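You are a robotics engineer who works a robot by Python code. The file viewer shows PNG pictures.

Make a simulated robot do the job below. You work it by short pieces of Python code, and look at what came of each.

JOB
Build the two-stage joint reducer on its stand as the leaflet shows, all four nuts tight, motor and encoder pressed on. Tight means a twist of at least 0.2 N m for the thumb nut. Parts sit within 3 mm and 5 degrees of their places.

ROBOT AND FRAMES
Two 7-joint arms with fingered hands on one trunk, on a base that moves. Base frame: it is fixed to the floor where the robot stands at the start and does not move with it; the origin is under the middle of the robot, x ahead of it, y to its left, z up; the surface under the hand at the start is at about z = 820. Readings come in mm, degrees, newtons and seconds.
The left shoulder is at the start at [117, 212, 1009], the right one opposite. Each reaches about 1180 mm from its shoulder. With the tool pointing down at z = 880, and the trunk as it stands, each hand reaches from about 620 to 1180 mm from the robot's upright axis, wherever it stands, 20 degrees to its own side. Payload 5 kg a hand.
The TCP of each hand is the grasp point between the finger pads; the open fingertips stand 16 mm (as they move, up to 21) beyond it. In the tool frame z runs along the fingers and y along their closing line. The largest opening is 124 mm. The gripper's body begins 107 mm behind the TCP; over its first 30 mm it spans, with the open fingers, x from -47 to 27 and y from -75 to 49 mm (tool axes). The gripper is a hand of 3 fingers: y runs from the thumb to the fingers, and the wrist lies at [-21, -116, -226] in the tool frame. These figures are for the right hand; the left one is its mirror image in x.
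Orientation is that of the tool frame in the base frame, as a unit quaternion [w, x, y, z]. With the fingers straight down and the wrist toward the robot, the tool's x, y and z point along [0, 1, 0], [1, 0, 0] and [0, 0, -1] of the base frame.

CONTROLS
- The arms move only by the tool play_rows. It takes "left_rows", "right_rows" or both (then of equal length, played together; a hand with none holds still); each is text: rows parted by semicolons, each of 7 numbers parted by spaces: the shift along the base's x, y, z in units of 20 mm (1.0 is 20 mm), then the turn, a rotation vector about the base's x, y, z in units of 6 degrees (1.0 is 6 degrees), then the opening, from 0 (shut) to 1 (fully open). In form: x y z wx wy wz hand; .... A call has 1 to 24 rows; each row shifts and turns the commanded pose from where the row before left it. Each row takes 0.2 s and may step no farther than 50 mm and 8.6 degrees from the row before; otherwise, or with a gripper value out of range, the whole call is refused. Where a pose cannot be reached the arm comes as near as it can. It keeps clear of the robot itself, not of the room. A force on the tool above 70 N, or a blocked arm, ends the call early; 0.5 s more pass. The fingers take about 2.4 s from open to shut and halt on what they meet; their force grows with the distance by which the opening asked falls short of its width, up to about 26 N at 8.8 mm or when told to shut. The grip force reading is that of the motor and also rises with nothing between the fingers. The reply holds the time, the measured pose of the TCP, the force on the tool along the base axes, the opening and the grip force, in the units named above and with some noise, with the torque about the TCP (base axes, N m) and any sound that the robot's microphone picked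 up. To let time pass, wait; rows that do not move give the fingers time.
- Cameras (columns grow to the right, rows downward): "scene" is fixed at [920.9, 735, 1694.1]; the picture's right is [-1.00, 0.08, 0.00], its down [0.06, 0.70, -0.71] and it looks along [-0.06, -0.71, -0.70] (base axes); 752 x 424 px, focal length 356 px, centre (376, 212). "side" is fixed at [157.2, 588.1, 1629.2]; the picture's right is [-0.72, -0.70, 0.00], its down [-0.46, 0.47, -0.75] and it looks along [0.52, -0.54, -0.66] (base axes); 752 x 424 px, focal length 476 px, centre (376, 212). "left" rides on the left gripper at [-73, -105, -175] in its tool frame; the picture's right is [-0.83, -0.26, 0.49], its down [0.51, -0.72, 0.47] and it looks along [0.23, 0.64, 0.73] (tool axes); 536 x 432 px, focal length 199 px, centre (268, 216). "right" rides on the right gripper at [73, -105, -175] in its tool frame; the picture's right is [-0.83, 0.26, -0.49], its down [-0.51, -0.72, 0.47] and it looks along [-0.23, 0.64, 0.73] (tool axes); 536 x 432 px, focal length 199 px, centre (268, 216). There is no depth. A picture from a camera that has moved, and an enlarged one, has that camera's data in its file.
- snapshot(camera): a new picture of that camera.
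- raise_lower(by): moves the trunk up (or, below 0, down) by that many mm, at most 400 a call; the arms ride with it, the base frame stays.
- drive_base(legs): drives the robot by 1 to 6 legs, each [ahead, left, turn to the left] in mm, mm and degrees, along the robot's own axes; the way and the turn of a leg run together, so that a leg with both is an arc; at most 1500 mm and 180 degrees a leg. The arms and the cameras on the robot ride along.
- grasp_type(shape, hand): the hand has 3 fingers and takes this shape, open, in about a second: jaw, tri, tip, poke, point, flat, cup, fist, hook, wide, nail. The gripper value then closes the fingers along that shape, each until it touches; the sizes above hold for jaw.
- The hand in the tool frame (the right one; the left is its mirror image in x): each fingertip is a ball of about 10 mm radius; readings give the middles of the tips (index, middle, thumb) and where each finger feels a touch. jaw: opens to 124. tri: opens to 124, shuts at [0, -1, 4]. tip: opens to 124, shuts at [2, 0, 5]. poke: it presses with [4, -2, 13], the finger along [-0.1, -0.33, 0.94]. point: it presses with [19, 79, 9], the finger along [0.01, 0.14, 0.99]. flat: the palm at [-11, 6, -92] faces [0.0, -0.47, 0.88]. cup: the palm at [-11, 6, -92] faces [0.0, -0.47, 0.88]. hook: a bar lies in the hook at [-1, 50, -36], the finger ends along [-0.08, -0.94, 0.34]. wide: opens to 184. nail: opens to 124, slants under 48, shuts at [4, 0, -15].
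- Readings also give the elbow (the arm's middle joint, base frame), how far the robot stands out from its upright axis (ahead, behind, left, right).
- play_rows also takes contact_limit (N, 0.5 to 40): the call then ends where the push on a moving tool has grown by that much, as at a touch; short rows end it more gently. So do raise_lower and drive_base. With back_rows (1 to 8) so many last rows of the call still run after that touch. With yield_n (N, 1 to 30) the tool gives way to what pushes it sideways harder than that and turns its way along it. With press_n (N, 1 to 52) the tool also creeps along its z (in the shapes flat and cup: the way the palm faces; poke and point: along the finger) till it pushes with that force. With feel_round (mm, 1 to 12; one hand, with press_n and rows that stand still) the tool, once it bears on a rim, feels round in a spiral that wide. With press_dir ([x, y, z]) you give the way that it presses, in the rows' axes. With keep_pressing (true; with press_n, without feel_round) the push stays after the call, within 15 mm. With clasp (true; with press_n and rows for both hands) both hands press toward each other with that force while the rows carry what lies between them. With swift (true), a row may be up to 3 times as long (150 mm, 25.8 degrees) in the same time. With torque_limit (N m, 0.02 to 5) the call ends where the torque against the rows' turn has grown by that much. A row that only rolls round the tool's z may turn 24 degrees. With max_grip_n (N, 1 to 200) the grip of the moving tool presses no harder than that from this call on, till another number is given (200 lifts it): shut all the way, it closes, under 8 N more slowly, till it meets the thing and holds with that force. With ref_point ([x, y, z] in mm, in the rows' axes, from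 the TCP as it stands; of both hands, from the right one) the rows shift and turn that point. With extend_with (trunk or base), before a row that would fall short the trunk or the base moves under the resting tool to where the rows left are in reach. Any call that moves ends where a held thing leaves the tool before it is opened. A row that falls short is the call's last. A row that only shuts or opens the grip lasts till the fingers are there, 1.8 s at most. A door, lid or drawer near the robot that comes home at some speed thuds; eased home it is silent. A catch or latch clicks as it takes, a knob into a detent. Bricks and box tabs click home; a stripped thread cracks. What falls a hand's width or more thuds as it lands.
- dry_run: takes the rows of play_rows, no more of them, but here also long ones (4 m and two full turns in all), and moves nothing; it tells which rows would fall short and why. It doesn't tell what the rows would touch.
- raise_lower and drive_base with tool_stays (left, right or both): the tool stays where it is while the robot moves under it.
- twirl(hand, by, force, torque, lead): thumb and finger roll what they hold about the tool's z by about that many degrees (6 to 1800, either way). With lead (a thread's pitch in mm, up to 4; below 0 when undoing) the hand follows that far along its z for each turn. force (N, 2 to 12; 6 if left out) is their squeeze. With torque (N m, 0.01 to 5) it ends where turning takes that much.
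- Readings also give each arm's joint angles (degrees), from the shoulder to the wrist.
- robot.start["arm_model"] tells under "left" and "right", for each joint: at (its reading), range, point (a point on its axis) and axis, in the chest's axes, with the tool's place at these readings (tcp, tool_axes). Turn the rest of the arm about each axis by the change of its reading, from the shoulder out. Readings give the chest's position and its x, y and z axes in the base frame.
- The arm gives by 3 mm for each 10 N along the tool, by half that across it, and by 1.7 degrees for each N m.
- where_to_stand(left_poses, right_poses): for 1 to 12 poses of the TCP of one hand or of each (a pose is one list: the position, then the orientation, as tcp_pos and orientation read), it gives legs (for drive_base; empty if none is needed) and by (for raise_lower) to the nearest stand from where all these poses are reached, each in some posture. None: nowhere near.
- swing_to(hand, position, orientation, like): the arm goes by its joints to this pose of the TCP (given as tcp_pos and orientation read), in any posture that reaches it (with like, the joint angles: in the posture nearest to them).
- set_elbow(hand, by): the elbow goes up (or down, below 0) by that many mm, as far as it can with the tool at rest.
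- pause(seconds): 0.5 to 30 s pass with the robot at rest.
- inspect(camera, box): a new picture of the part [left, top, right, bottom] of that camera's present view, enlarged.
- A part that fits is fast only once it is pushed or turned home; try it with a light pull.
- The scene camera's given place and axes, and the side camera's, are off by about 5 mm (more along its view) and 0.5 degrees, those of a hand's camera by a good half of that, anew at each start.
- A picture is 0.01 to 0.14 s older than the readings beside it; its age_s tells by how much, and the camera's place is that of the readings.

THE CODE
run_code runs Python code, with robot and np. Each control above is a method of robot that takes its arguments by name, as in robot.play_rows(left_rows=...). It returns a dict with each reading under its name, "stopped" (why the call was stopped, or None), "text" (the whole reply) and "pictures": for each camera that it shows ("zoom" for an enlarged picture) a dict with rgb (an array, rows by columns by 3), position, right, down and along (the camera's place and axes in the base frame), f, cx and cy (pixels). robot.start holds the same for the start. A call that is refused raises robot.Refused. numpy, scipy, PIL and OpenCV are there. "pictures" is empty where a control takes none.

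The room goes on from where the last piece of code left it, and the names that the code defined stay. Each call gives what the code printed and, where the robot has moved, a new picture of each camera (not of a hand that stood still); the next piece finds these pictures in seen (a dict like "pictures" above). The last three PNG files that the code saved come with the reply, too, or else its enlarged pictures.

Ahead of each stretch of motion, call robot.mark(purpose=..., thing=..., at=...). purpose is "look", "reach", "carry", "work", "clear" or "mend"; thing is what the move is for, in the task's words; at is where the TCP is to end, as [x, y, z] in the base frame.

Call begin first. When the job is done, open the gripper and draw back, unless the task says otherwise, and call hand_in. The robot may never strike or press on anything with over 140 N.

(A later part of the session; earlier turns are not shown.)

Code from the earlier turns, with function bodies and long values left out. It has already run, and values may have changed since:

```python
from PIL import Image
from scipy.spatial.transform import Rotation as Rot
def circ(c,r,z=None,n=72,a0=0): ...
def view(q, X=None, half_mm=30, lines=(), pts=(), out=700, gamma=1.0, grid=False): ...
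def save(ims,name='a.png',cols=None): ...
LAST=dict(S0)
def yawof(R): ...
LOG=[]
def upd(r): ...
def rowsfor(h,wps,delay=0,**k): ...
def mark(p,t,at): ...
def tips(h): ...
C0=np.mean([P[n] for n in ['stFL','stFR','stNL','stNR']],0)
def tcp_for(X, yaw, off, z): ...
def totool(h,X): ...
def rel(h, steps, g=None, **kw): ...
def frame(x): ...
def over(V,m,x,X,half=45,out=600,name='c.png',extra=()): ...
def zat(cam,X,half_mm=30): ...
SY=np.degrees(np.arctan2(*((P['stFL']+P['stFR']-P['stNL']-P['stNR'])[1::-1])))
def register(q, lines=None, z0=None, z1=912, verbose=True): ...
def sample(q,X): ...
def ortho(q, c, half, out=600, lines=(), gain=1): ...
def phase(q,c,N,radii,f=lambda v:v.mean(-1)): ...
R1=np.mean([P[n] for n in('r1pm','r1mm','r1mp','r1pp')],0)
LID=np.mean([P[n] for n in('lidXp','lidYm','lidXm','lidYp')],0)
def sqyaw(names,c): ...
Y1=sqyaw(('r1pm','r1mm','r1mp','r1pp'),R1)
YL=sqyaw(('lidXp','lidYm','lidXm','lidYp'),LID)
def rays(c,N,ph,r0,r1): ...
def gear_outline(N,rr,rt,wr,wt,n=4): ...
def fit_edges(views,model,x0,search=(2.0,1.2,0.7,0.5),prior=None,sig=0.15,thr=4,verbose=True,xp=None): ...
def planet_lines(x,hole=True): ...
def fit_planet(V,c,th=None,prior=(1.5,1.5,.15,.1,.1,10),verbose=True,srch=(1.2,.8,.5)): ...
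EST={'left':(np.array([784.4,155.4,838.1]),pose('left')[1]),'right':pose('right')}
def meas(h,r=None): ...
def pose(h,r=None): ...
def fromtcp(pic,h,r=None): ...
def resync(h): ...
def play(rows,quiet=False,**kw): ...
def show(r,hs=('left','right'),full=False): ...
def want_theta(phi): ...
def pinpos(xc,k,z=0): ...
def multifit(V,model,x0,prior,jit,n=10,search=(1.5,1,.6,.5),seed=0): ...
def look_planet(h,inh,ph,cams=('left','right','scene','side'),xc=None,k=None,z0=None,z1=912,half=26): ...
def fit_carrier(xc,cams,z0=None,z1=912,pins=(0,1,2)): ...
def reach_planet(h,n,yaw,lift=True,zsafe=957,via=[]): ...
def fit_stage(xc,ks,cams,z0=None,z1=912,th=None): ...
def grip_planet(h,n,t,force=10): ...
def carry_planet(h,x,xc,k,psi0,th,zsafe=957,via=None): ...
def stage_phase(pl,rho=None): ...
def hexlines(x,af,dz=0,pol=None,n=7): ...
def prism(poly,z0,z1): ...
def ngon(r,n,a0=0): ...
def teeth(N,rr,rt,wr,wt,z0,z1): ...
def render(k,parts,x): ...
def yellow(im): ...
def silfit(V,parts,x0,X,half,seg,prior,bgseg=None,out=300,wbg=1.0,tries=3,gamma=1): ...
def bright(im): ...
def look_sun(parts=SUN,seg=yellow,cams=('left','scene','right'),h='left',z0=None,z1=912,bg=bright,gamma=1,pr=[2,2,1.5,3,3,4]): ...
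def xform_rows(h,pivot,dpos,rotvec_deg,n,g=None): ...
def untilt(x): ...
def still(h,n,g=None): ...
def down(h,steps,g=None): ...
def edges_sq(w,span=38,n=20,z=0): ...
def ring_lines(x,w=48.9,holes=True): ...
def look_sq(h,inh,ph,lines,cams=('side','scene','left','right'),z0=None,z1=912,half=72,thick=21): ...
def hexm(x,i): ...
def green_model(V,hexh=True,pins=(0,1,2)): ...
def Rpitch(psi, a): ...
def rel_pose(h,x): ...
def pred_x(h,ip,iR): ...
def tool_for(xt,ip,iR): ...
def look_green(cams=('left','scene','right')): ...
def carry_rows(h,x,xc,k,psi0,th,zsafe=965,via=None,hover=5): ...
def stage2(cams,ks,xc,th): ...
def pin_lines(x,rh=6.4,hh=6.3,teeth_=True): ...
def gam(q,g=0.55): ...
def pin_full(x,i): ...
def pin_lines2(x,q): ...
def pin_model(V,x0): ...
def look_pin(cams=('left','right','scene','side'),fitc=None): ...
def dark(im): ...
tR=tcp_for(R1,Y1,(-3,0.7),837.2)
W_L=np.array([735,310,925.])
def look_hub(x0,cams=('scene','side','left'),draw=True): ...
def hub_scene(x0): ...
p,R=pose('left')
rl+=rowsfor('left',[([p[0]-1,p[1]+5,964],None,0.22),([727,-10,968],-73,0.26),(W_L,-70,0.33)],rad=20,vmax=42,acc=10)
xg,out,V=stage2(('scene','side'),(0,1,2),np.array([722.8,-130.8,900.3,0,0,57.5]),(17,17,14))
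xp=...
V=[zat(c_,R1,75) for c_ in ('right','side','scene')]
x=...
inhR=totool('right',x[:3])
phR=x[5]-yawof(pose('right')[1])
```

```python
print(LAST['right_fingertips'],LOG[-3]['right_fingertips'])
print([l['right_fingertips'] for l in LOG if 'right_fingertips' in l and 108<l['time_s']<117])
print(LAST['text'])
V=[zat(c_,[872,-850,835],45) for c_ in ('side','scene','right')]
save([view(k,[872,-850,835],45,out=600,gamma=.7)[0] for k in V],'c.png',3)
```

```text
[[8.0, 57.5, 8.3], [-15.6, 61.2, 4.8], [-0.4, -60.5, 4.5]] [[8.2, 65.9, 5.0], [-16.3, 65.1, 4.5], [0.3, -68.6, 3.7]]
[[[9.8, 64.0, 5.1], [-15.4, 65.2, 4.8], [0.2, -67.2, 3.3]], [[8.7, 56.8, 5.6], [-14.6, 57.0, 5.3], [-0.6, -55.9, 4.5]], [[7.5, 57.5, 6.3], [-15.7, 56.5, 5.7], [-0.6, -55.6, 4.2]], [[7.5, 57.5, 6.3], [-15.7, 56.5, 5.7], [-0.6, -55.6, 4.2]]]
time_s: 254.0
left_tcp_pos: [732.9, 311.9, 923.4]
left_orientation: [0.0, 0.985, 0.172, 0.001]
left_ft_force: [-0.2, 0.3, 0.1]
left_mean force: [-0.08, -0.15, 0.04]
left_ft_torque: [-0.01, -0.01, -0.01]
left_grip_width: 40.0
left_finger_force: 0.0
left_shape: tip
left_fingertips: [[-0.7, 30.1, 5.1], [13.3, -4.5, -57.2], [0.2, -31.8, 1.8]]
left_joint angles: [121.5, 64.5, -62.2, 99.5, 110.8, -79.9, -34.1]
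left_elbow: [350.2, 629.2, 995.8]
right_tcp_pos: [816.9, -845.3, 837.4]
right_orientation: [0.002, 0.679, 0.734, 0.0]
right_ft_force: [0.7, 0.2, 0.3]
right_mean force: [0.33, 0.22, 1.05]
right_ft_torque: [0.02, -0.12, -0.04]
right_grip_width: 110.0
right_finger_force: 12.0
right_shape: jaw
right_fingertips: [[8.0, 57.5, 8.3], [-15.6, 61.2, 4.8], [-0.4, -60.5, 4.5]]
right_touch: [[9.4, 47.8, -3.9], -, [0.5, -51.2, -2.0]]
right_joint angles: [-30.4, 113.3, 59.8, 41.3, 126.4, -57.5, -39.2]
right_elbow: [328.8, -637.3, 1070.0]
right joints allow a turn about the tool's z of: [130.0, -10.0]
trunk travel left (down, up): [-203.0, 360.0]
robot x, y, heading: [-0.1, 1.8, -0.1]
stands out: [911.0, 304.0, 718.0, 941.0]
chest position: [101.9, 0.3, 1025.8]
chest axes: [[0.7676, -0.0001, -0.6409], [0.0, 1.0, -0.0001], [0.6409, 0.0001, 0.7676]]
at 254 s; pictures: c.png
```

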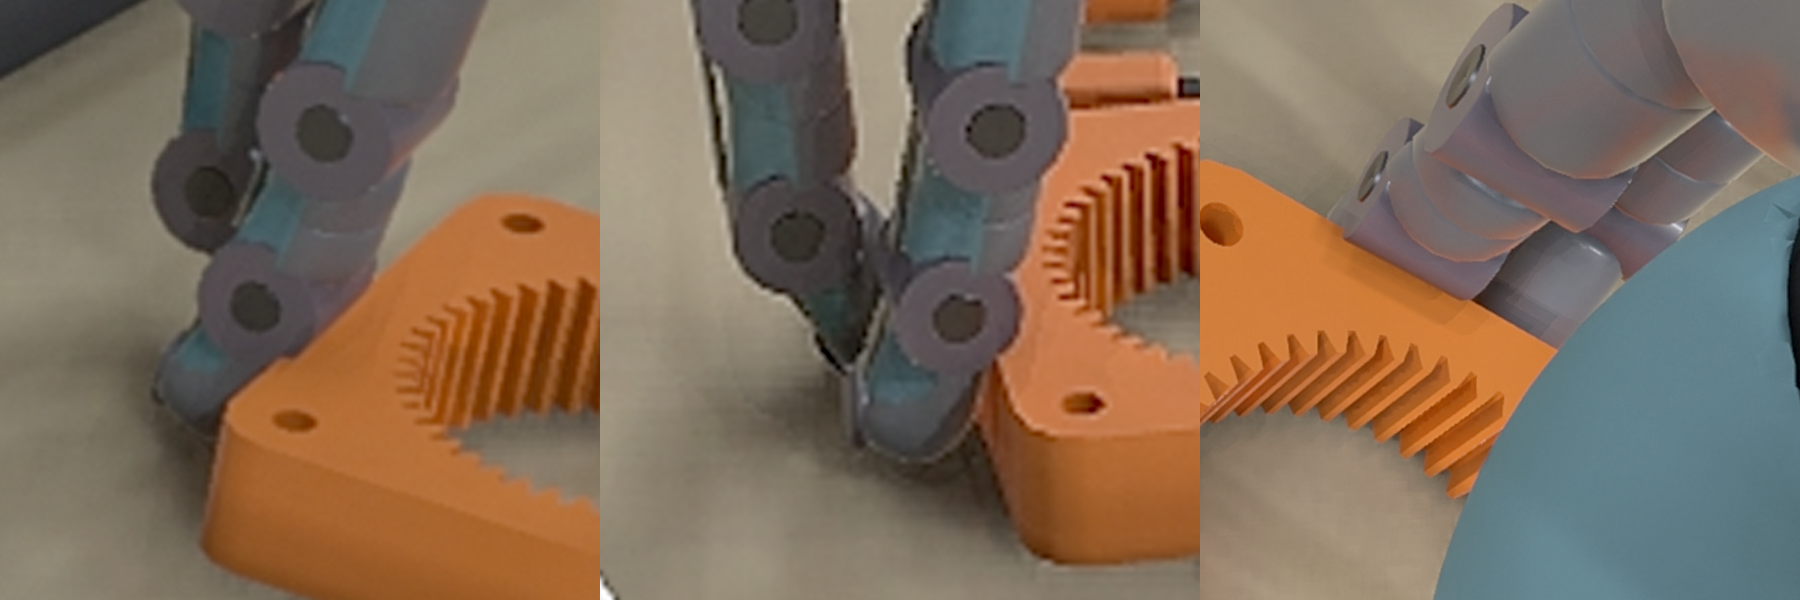

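```python
mark('mend','second ring',pose('right')[0]+[-1.5,0,2.5])
r=rel('right',[(0,0,0.5,0,0.93),(-0.7,-0.3,1.0,0,0.93),(-0.7,-0.3,1.0,0,0.92)])
print(LAST['right_fingertips'])
V=[zat(c_,R1,75) for c_ in ('right','side','scene')]
best=None
for x0 in ([813,-849,841,0,0,6],[814,-849.5,841,0,0,8],[815,-848,841,0,0,4.6]):
    x=multifit(V,lambda x,i:ring_lines(x,49),x0,(3,3,.2,.3,.3,3),np.array([1,1,0,0,0,.7]),n=3,search=(2.5,1.5,1,.6,.5))
    if best is None or fit_edges.inl>best[0]: best=(fit_edges.inl,x)
x=best[1]; print('seen',totool('right',x[:3]),x); over(V,lambda x,i:ring_lines(x,49),x,R1,80)
```

```text
t=255.6 stopped=None
 right pos [ 815.8 -845.7  839. ] (est [ 815.61 -845.87  839.44]) yaw 4.5 tilt(0.1,-0.1) F [0.7, 0.3, 0.6] T [0.0, 0.01, 0.0] w 115.4 gf 0.0
[[7.9, 66.1, 5.2], [-16.0, 67.7, 4.6], [-0.1, -67.0, 4.7]]
fit [ 815.12 -849.29  840.73   -0.04   -0.      6.61] inliers 269
fit [ 815.12 -849.29  840.73   -0.04   -0.      6.61] inliers 270
fit [ 815.12 -849.28  840.74   -0.04   -0.      6.59] inliers 262
seen [-3.38 -0.75 -1.28] [ 815.12 -849.29  840.73   -0.04   -0.      6.61]
at 256 s; pictures: scene, right, side, c.png
```

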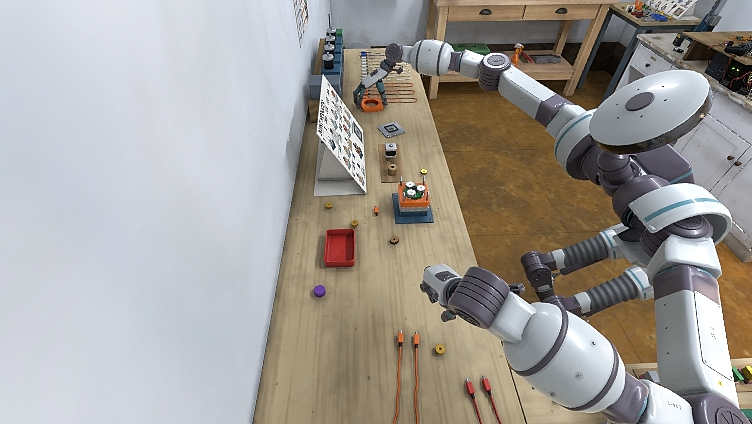

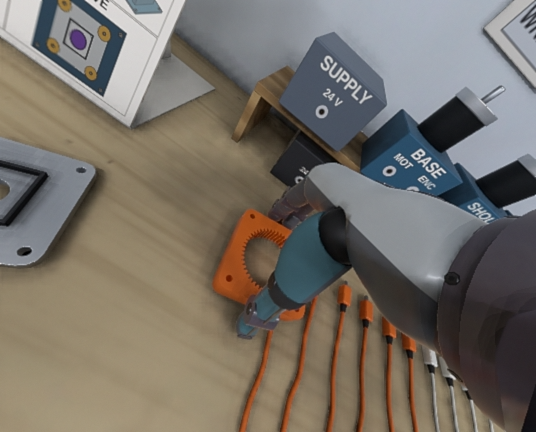

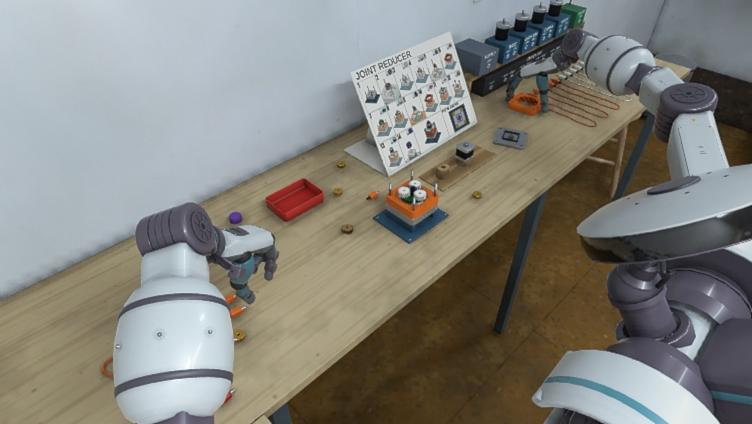

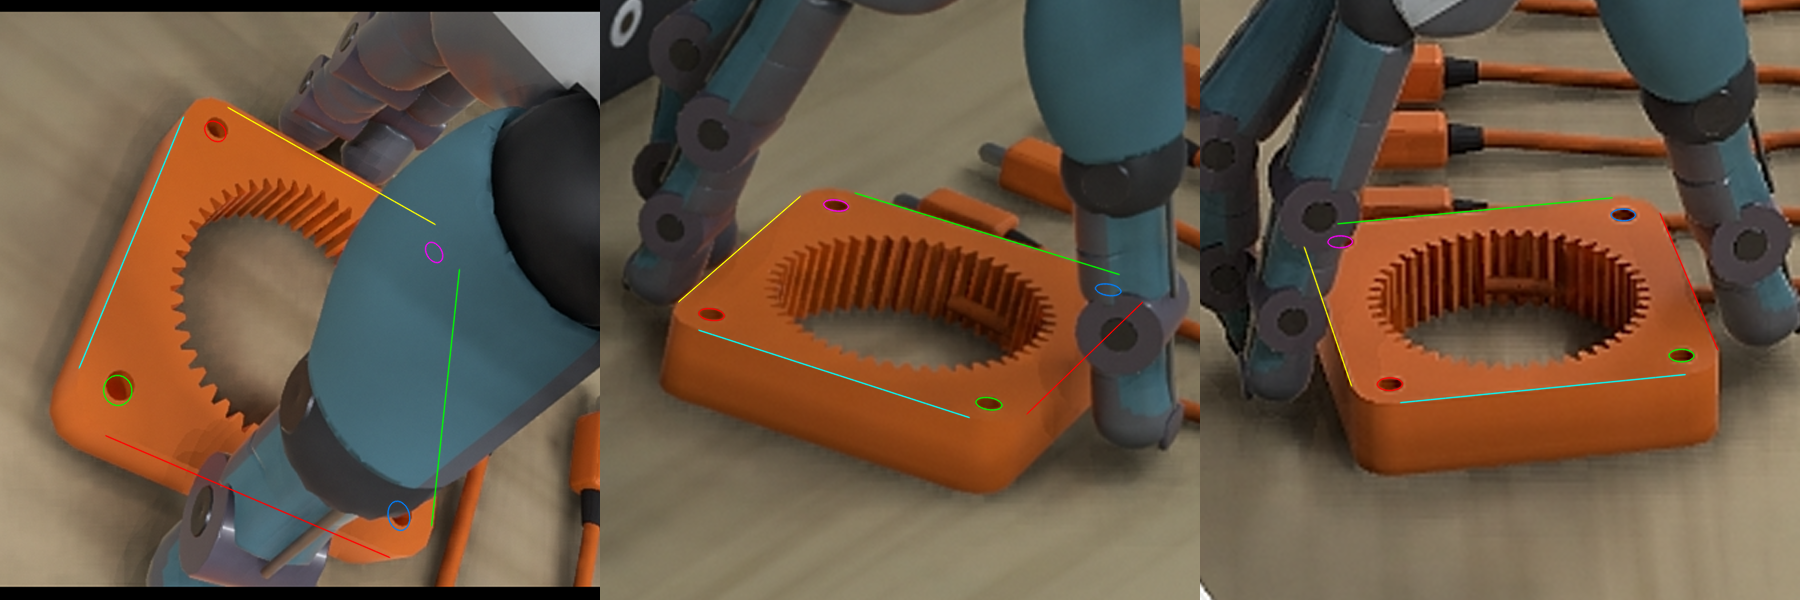

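```python
r=rel('right',[(-0.6,-0.2,0.2,1.0,0.88),(-0.5,-0.1,0.2,0.8,0.84),(0,0,0,0,0),(0,0,0,0,0)],max_grip_n=18)
print(LAST['right_fingertips'])
V=[zat(c_,R1,75) for c_ in ('right','side','scene')]
x=multifit(V,lambda x,i:ring_lines(x,49),x,(3,3,.2,.3,.3,2),np.array([1,1,0,0,0,.5]),n=4,search=(2.5,1.5,1,.6,.5))
inhR=totool('right',x[:3]); phR=x[5]-yawof(pose('right')[1]); print('seen',inhR,phR); over(V,lambda x,i:ring_lines(x,49),x,R1,80)
```

```text
t=257.8 stopped=None
 right pos [ 814.9 -846.8  838.7] (est [ 814.65 -846.39  839.44]) yaw 6.3 tilt(-0.5,-0.0) F [-1.0, -0.7, -0.1] T [0.03, -0.04, -0.01] w 94.7 gf 17.9
  right_mean force: [-0.05, 0.0, 0.13]
  right_touch: [[8.2, 50.8, 4.7], [-15.9, 49.9, 5.2], [0.0, -47.5, 3.8]]
[[8.4, 56.8, 5.3], [-15.9, 57.4, 6.1], [0.4, -54.7, 4.1]]
fit [ 814.4  -849.13  840.6    -0.05    0.01    6.46] inliers 267
seen [-2.7  -0.55 -1.15] 0.15851365850859445
at 258 s; pictures: scene, right, side, c.png
```

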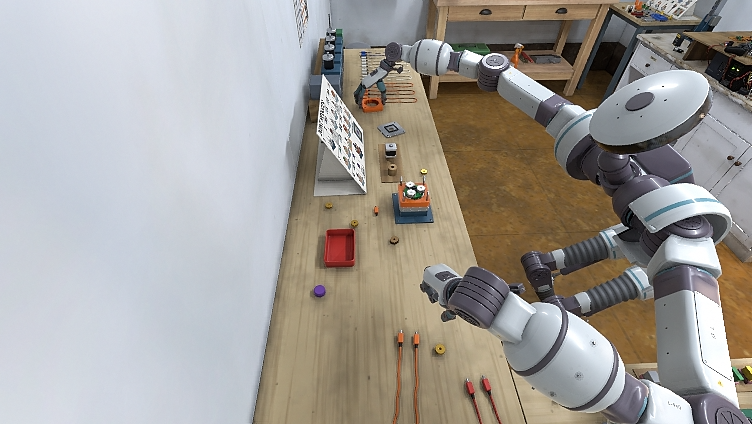

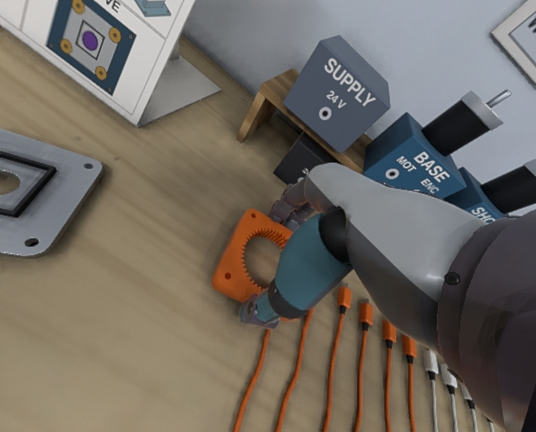

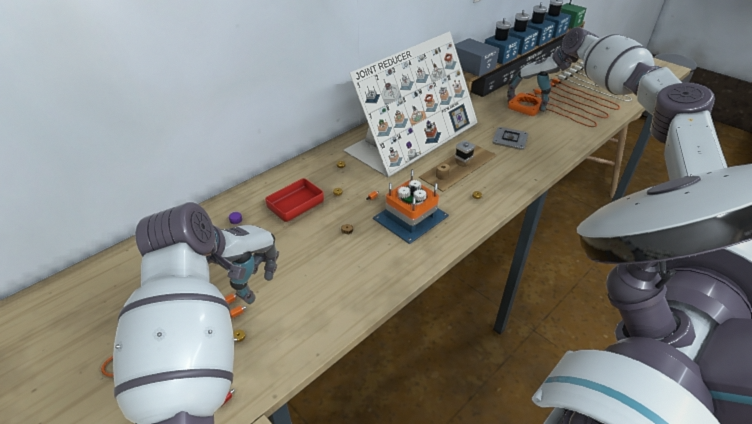

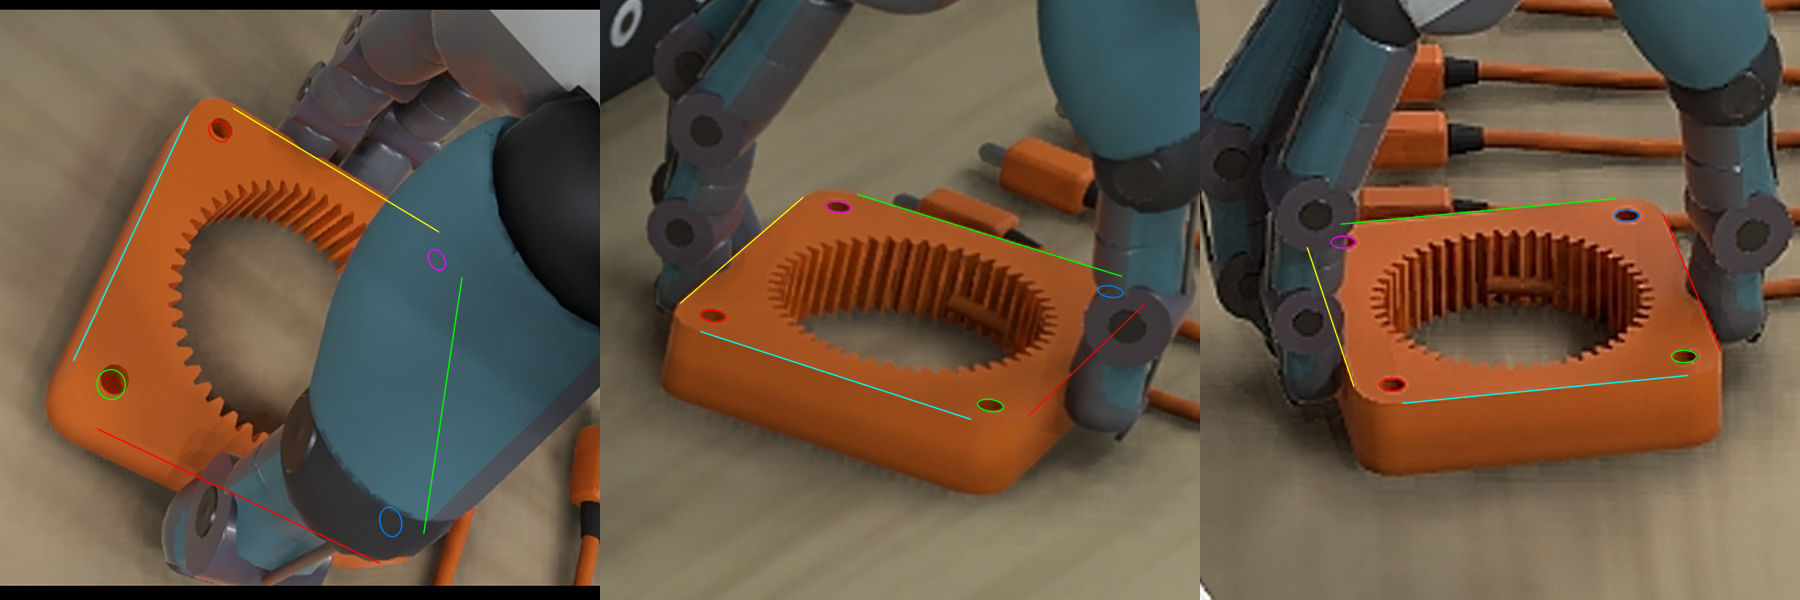

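```python
inhR=np.array([-2.9,0.3,-1.4]); psi=SY-phR
t=tcp_for(C0,psi,inhR[:2],930+5+21+inhR[2]); print(t,psi)
mark('carry','second ring',t-[0,0,42])
p,R=pose('right')
rows=rowsfor('right',[(p+[0,0,34],None),([762,-530,962],2),([t[0],t[1]-30,966],psi),(t,psi)],rad=25,vend=3,vmax=40,acc=10)+still('right',2)
print(len(rows))
r=play({'right':rows})
x,V,bot=look_sq('right',inhR,phR,lambda x:ring_lines(x,49),cams=('side','scene','left','right'),z0=897,z1=912)
```

```text
[ 722.9  -127.39  954.6 ] -2.109318624352799
25
t=263.0 stopped=None
 right pos [ 723.1 -124.4  954.7] (est [ 723.01 -125.67  954.63]) yaw -1.9 tilt(-0.1,0.1) F [0.0, 0.1, -1.4] T [0.02, 0.01, -0.01] w 94.2 gf 17.5
  right_mean force: [0.1, 0.14, -1.54]
  right_touch: [[8.7, 50.7, 5.2], [-16.5, 49.7, 5.1], [0.1, -48.3, 3.8]]
reg left [-0.84 -0.03  0.  ]
reg right [ 0.16 -0.06  0.  ]
fit [ 723.31 -127.72  955.63   -0.38   -0.01   -1.91] inliers 427
bottom [ 723.45 -127.72  934.63] to axis [-0.36 -2.59] dyaw -0.03764647728889026 in hand [-2.04  0.37 -0.99]
at 263 s; pictures: scene, right, side, c.png
```

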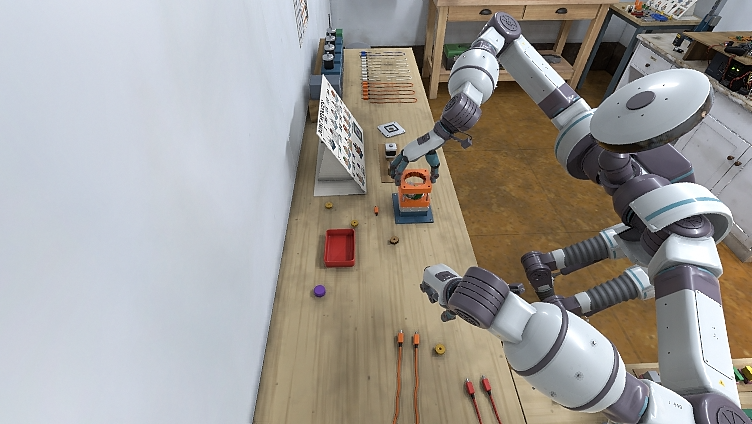

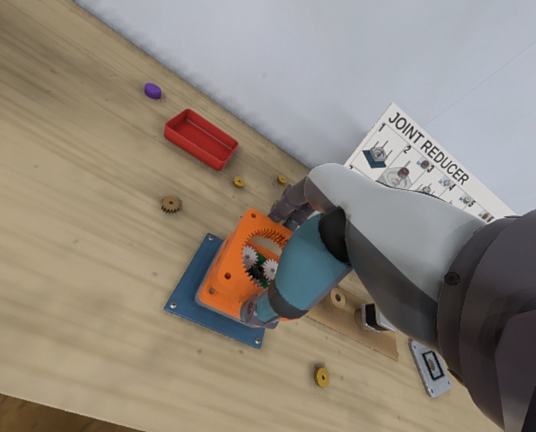

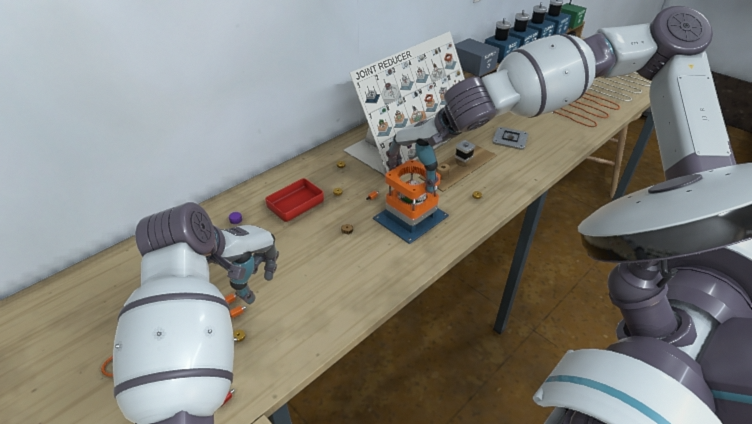

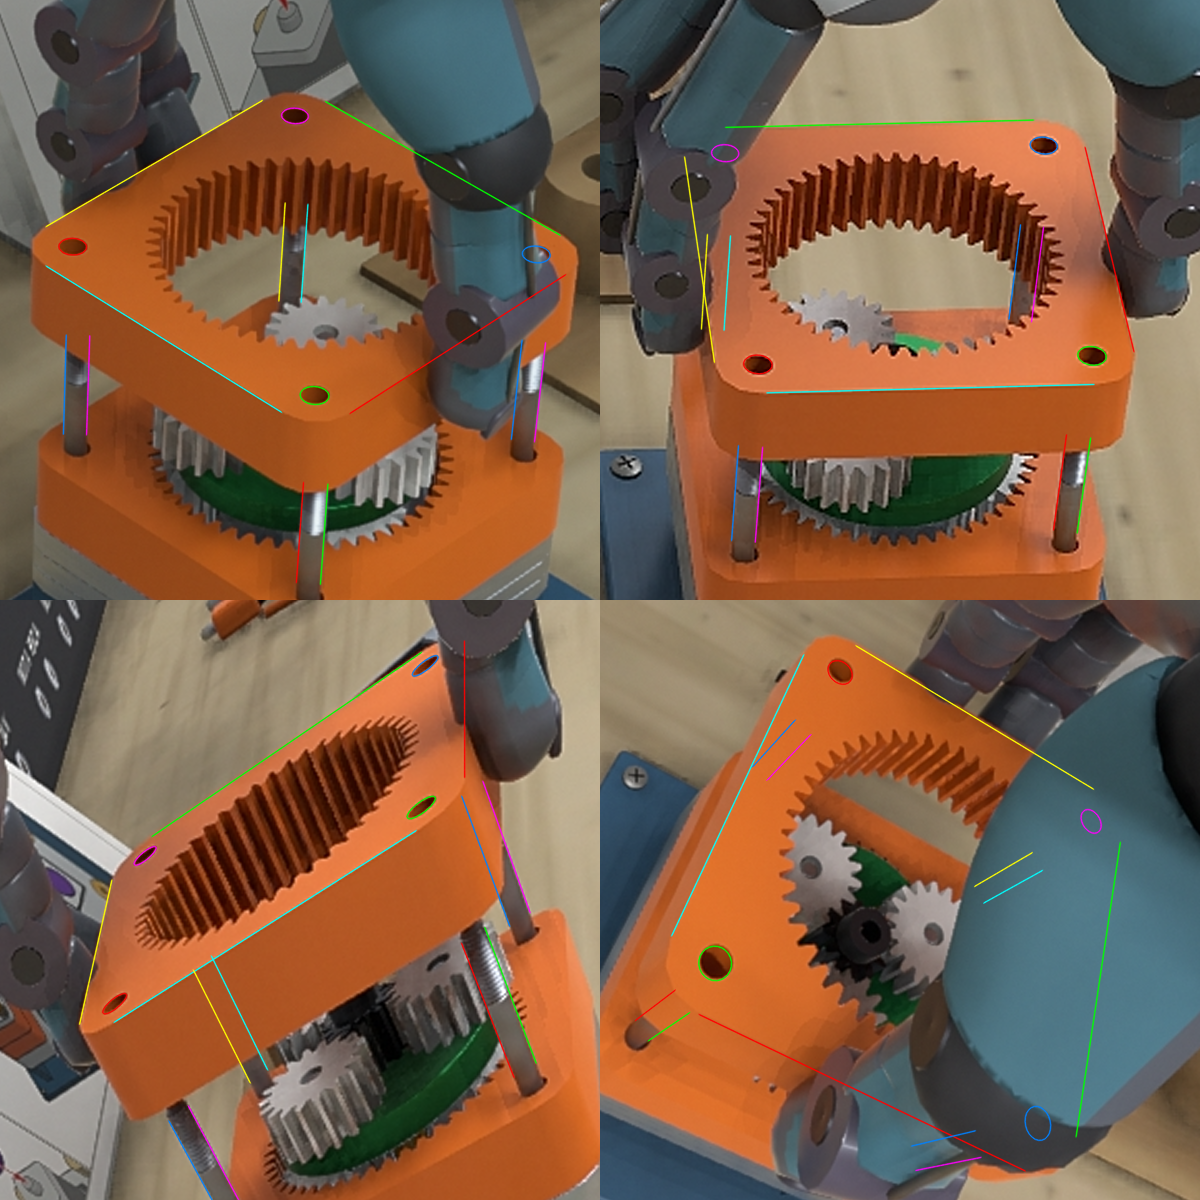

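```python
r=rel('right',[(-0.2,-0.8,-1.5),(-0.1,-0.5,-1.5),(0,0,0)])
x,V,bot=look_sq('right',inhR,phR,lambda x:ring_lines(x,49),cams=('side','scene','left','right'),z0=897,z1=912)
```

```text
t=263.9 stopped=None
 right pos [ 722.9 -125.6  951.3] (est [ 722.78 -126.49  951.52]) yaw -1.9 tilt(-0.1,0.1) F [0.0, 0.4, -1.8] T [0.04, -0.05, 0.0] w 94.2 gf 18.0
  right_touch: [[9.0, 49.9, 6.2], [-15.7, 49.5, 5.3], [0.4, -47.6, 3.9]]
reg left [-0.84 -0.05  0.  ]
reg right [-0.01 -0.42  0.  ]
fit [ 722.68 -129.06  952.7    -0.35   -0.03   -1.97] inliers 411
bottom [ 722.81 -129.05  931.7 ] to axis [ 0.28 -1.25] dyaw 0.02187471942805219 in hand [-2.57 -0.01 -1.18]
at 264 s; pictures: scene, right, side, c.png
```

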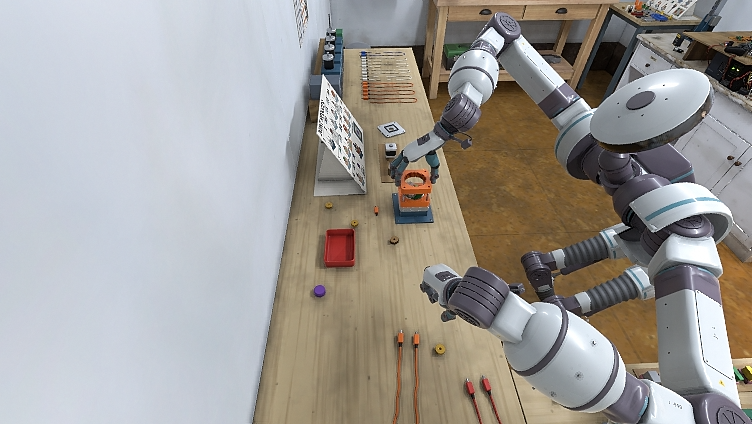

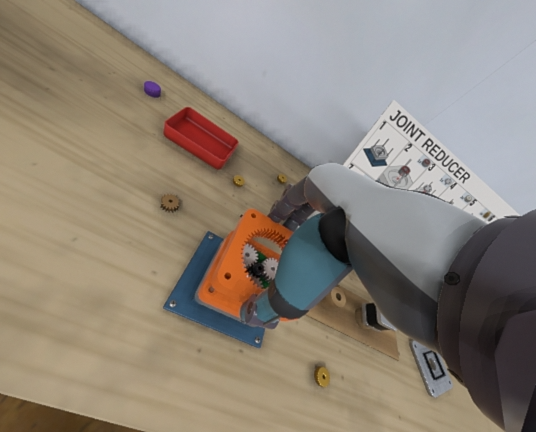

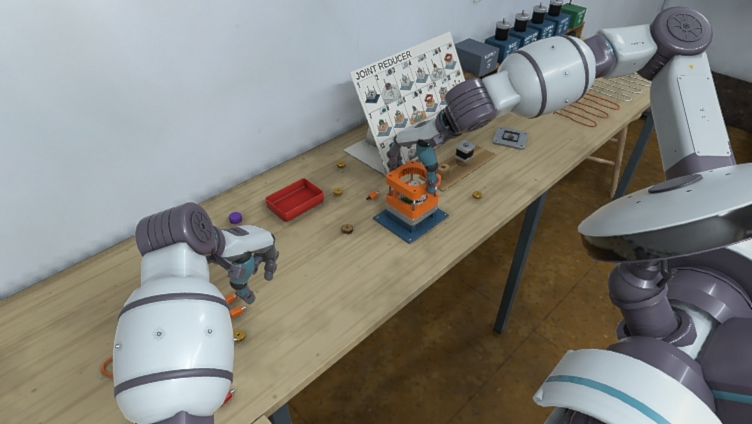

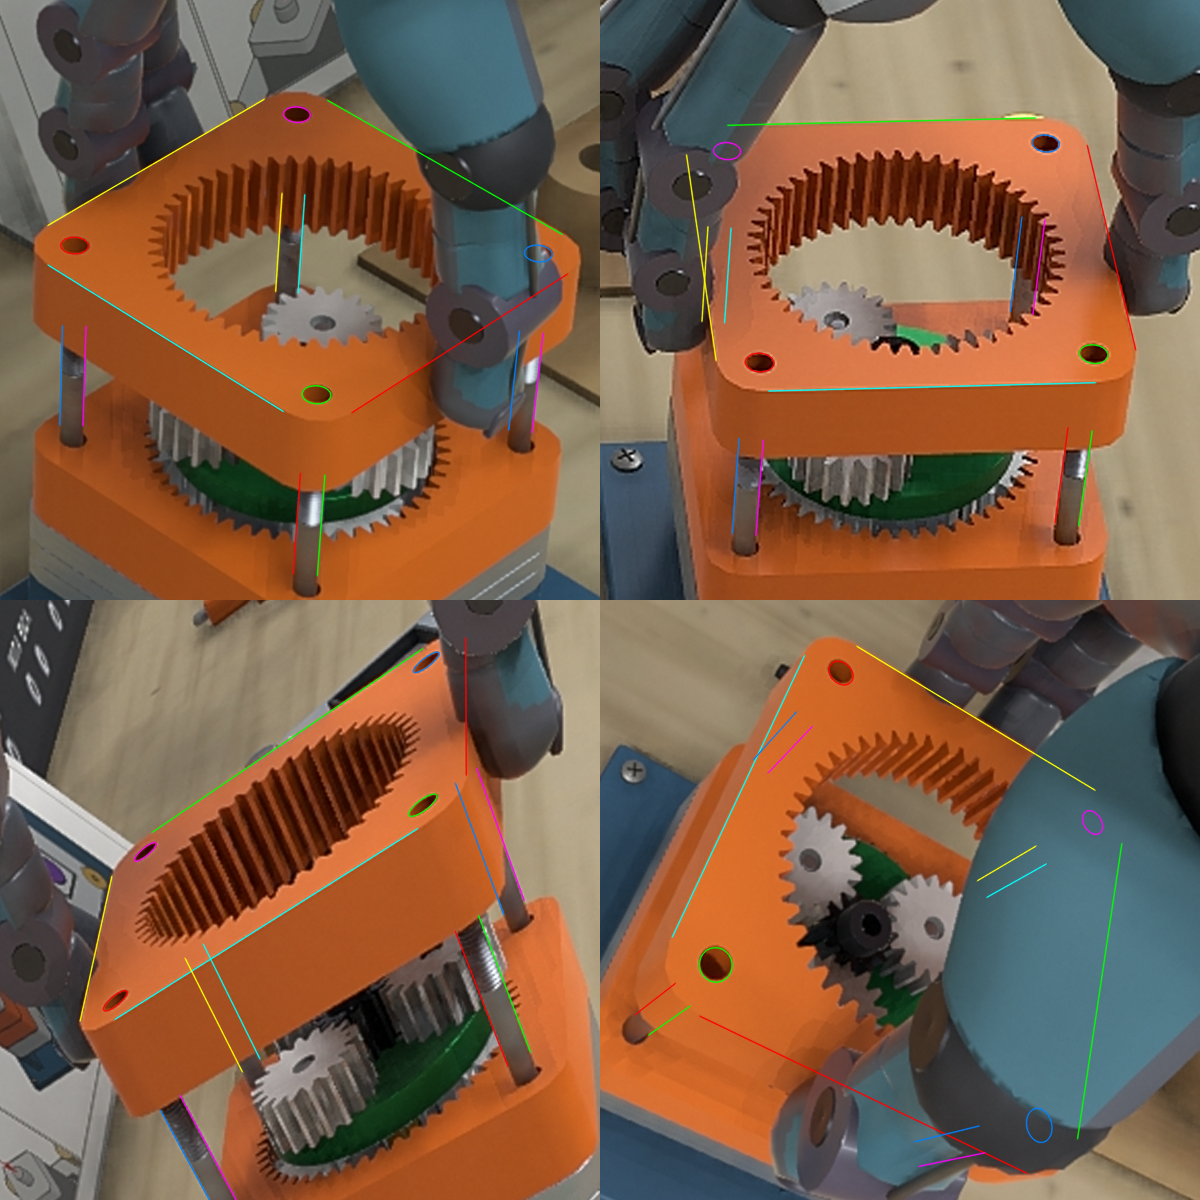

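```python
rows=[[0.2/20,-0.9/20,-0.3/20,0,0,0,0],[0.1/20,-0.5/20,-0.7/20,0,0,0,0]]+down('right',[1.2,1.5,2,3,4,3.5,2,1.5,1.5,2,3,4,4,2.5,1.5,1])
r=play({'right':rows},contact_limit=5)
x,V,bot=look_sq('right',inhR,phR,lambda x:ring_lines(x,49),cams=('side','scene','left','right'),z0=917,z1=927)
```

```text
t=265.6 stopped=stopped in row 6 (right hand): the force on the tool changed by as much as was asked; the commanded pose now lies on the row's line, as far along as the tool got
 right pos [ 723.7 -128.8  950. ] (est [ 723.7 -128.8  950. ]) yaw -1.9 tilt(-0.2,0.0) F [0.6, 0.1, 1.4] T [0.0, 0.04, 0.01] w 94.0 gf 17.9
  right_touch: [[9.0, 50.0, 4.7], [-16.6, 49.6, 5.3], [0.0, -47.7, 4.4]]
  stopped in row 6 (right hand): the force on the tool changed by as much as was asked; the commanded pose now lies on the row's line, as far along as the tool got
reg left [-0.77  0.02  0.  ]
reg right [ 0.03 -0.35  0.  ]
fit [ 723.62 -132.64  951.54   -0.14    0.02   -1.93] inliers 410
bottom [ 723.67 -132.65  930.54] to axis [-0.58  2.35] dyaw -0.017325450315755386 in hand [-3.84  0.04 -1.54]
at 266 s; pictures: scene, right, side, c.png
```

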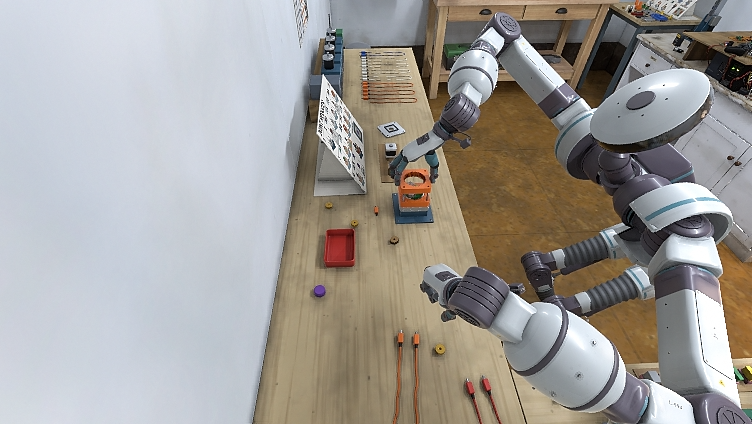

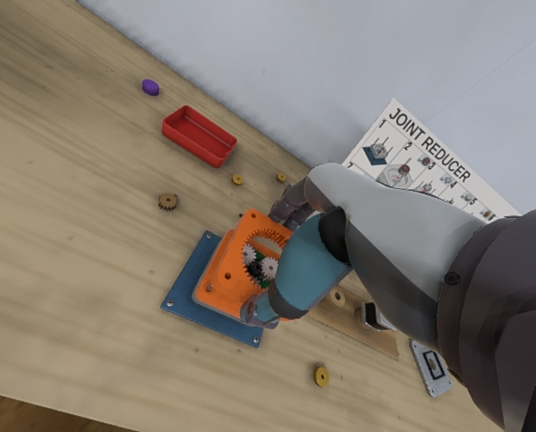

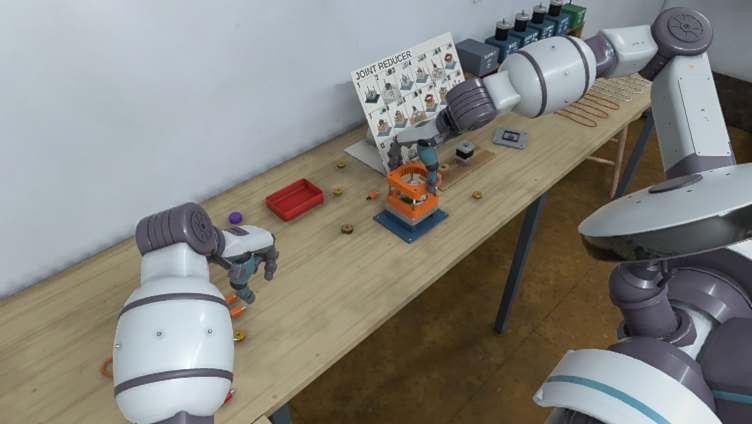

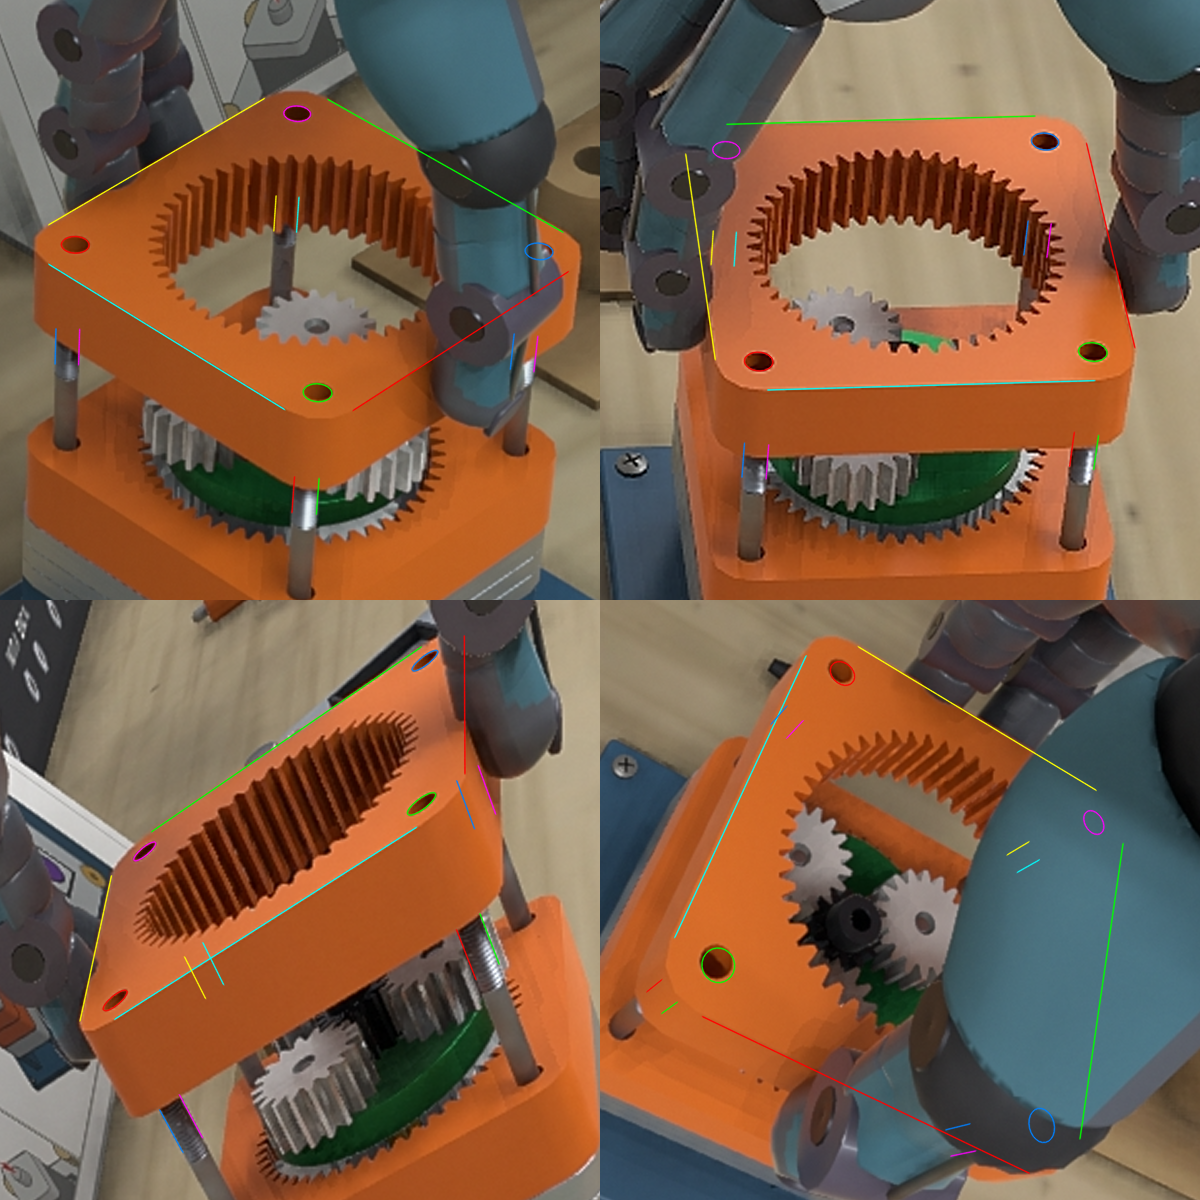

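```python
rows=[[-0.25/20,1.1/20,0.6/20,0,0,0,0],[-0.25/20,1.1/20,0,0,0,0,0]]+down('right',[0.8,1.2,1.5,2,3,4,3.5,2,1.5,1.5,2,3,4,4,2.5,1.5,1])
r=play({'right':rows},contact_limit=6)
x,V,bot=look_sq('right',inhR,phR,lambda x:ring_lines(x,49),cams=('side','scene','left','right'),z0=917,z1=927)
```

```text
t=269.6 stopped=None
 right pos [ 723.2 -126.9  911.6] (est [ 723.2  -126.71  911.6 ]) yaw -1.9 tilt(-0.1,0.1) F [0.2, 0.3, 1.6] T [0.0, 0.13, 0.0] w 94.1 gf 17.7
  right_touch: [[8.1, 49.9, 4.8], [-15.1, 50.3, 5.3], [0.2, -47.8, 3.8]]
reg left [-0.82 -0.23  0.  ]
reg right [-0.33 -0.59  0.  ]
fit [ 723.46 -130.24  913.58   -0.08    0.01   -1.91] inliers 388
bottom [ 723.49 -130.24  892.58] to axis [-0.4  -0.06] dyaw -0.03826610337278691 in hand [-3.52  0.38 -1.98]
at 270 s; pictures: scene, right, side, c.png
```

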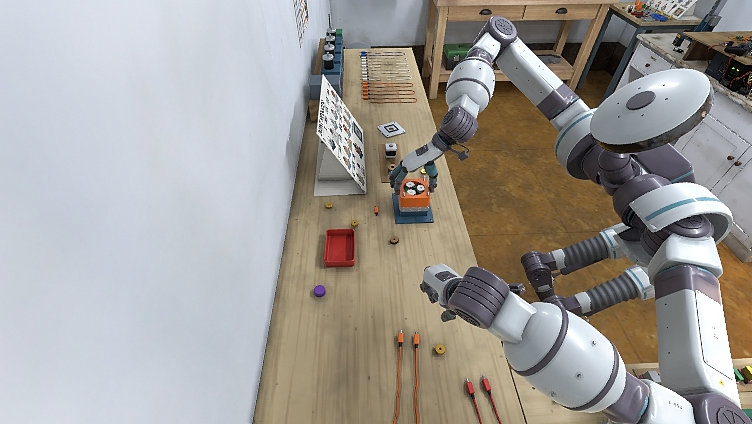

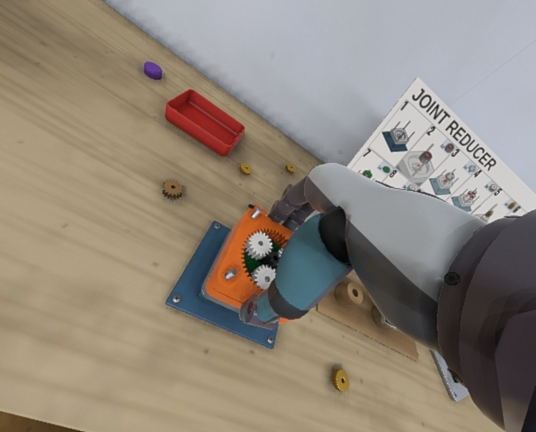

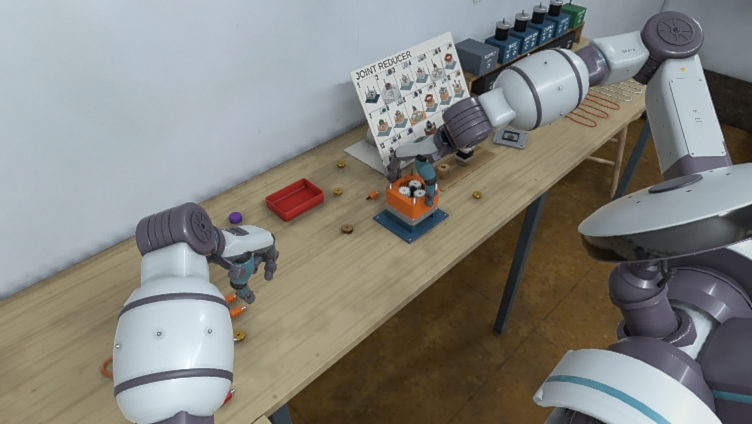

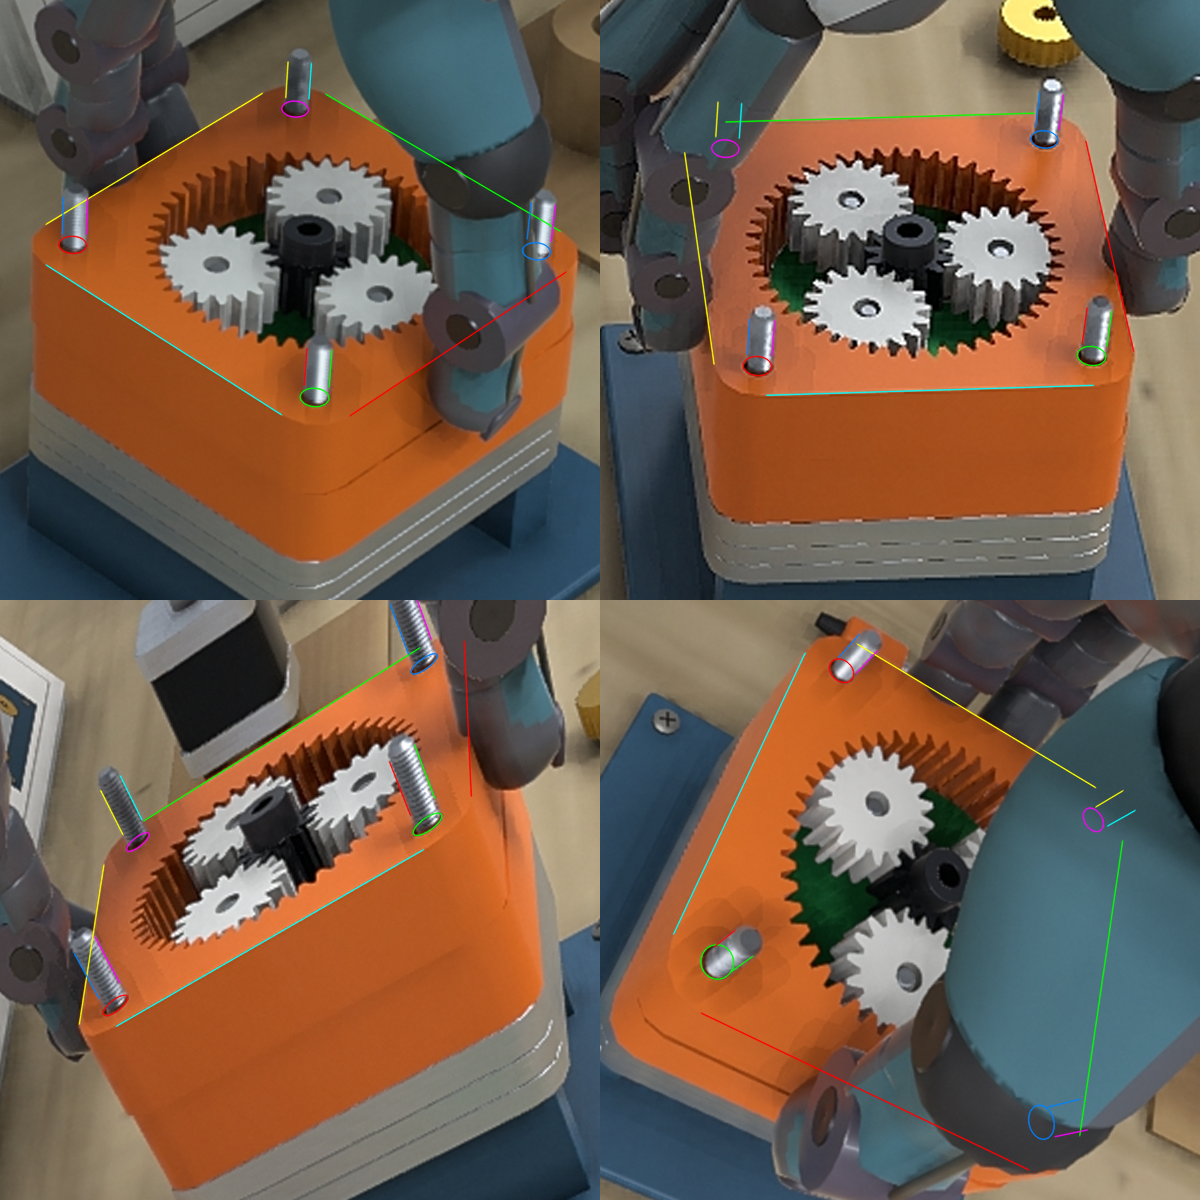

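```python
r=play({'right':[[0,0,0,0,0,0,0.88],[0,0,0,0,0,0,0.89]]},quiet=True)
p,R=pose('right'); tLd=tcp_for(LID,YL,(-3,0.5),835.5); RL=Rpitch(YL,-0.6)
mark('reach','lid',tLd)
rows=rowsfor('right',[([p[0],p[1],956],None,0.9),([735,-470,945],15,0.9),([tLd[0],tLd[1],878],RL,0.9),(tLd+[0,0,3.5],RL,0.89)],rad=24,vend=3,vmax=42,acc=12)
r=play({'right':rows}); print(LAST['right_fingertips'])
def lid_lines(x,frame_=True):
    Rm=frame(x).as_matrix(); c=np.array(x[:3])
    L=ring_lines(x,49)
    if frame_:
        for k in range(4):
            Q=Rot.from_euler('z',90*k,degrees=True)
            L.append((c+Q.apply(np.array([[24.2,u,6] for u in np.linspace(-21,21,14)]))@Rm.T,None))
    return L
V=[zat(c_,LID,75) for c_ in ('right','side','scene')]
x=multifit(V,lambda x,i:lid_lines(x),[*LID,0,0,YL],(3,3,.2,.3,.3,2),np.array([1,1,0,0,0,.5]),n=4,search=(2.5,1.5,1,.6,.5))
x1=multifit(V[:1],lambda x,i:lid_lines(x),x,(3,3,.1,.1,.1,2),np.array([1,1,0,0,0,.5]),n=4,search=(2.5,1.5,1,.6,.5))
print('seen',totool('right',x[:3]),totool('right',x1[:3]),'BA',totool('right',LID)); over(V,lambda x,i:lid_lines(x),x,LID,80); XL=x
```

```text
t=275.3 stopped=None
 right pos [ 740.2 -627.   838.8] (est [ 740.22 -627.7   838.93]) yaw 22.4 tilt(0.6,0.3) F [0.5, 0.4, 1.3] T [0.02, -0.05, 0.03] w 111.9 gf 0.1
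  right_touch: [[7.8, 47.7, 10.6], None, [-0.1, -50.1, 10.4]]
[[8.3, 55.4, 7.8], [-16.1, 61.4, 5.2], [0.3, -57.3, 5.8]]
fit [ 740.09 -630.63  827.74   -0.2     0.04   23.01] inliers 334
fit [ 740.74 -631.61  827.75   -0.05    0.08   22.84] inliers 113
seen [-2.67 -1.37 11.18] [-3.82 -1.15 11.17] BA [-3.35  0.25 11.27]
at 275 s; pictures: scene, right, side, c.png
```

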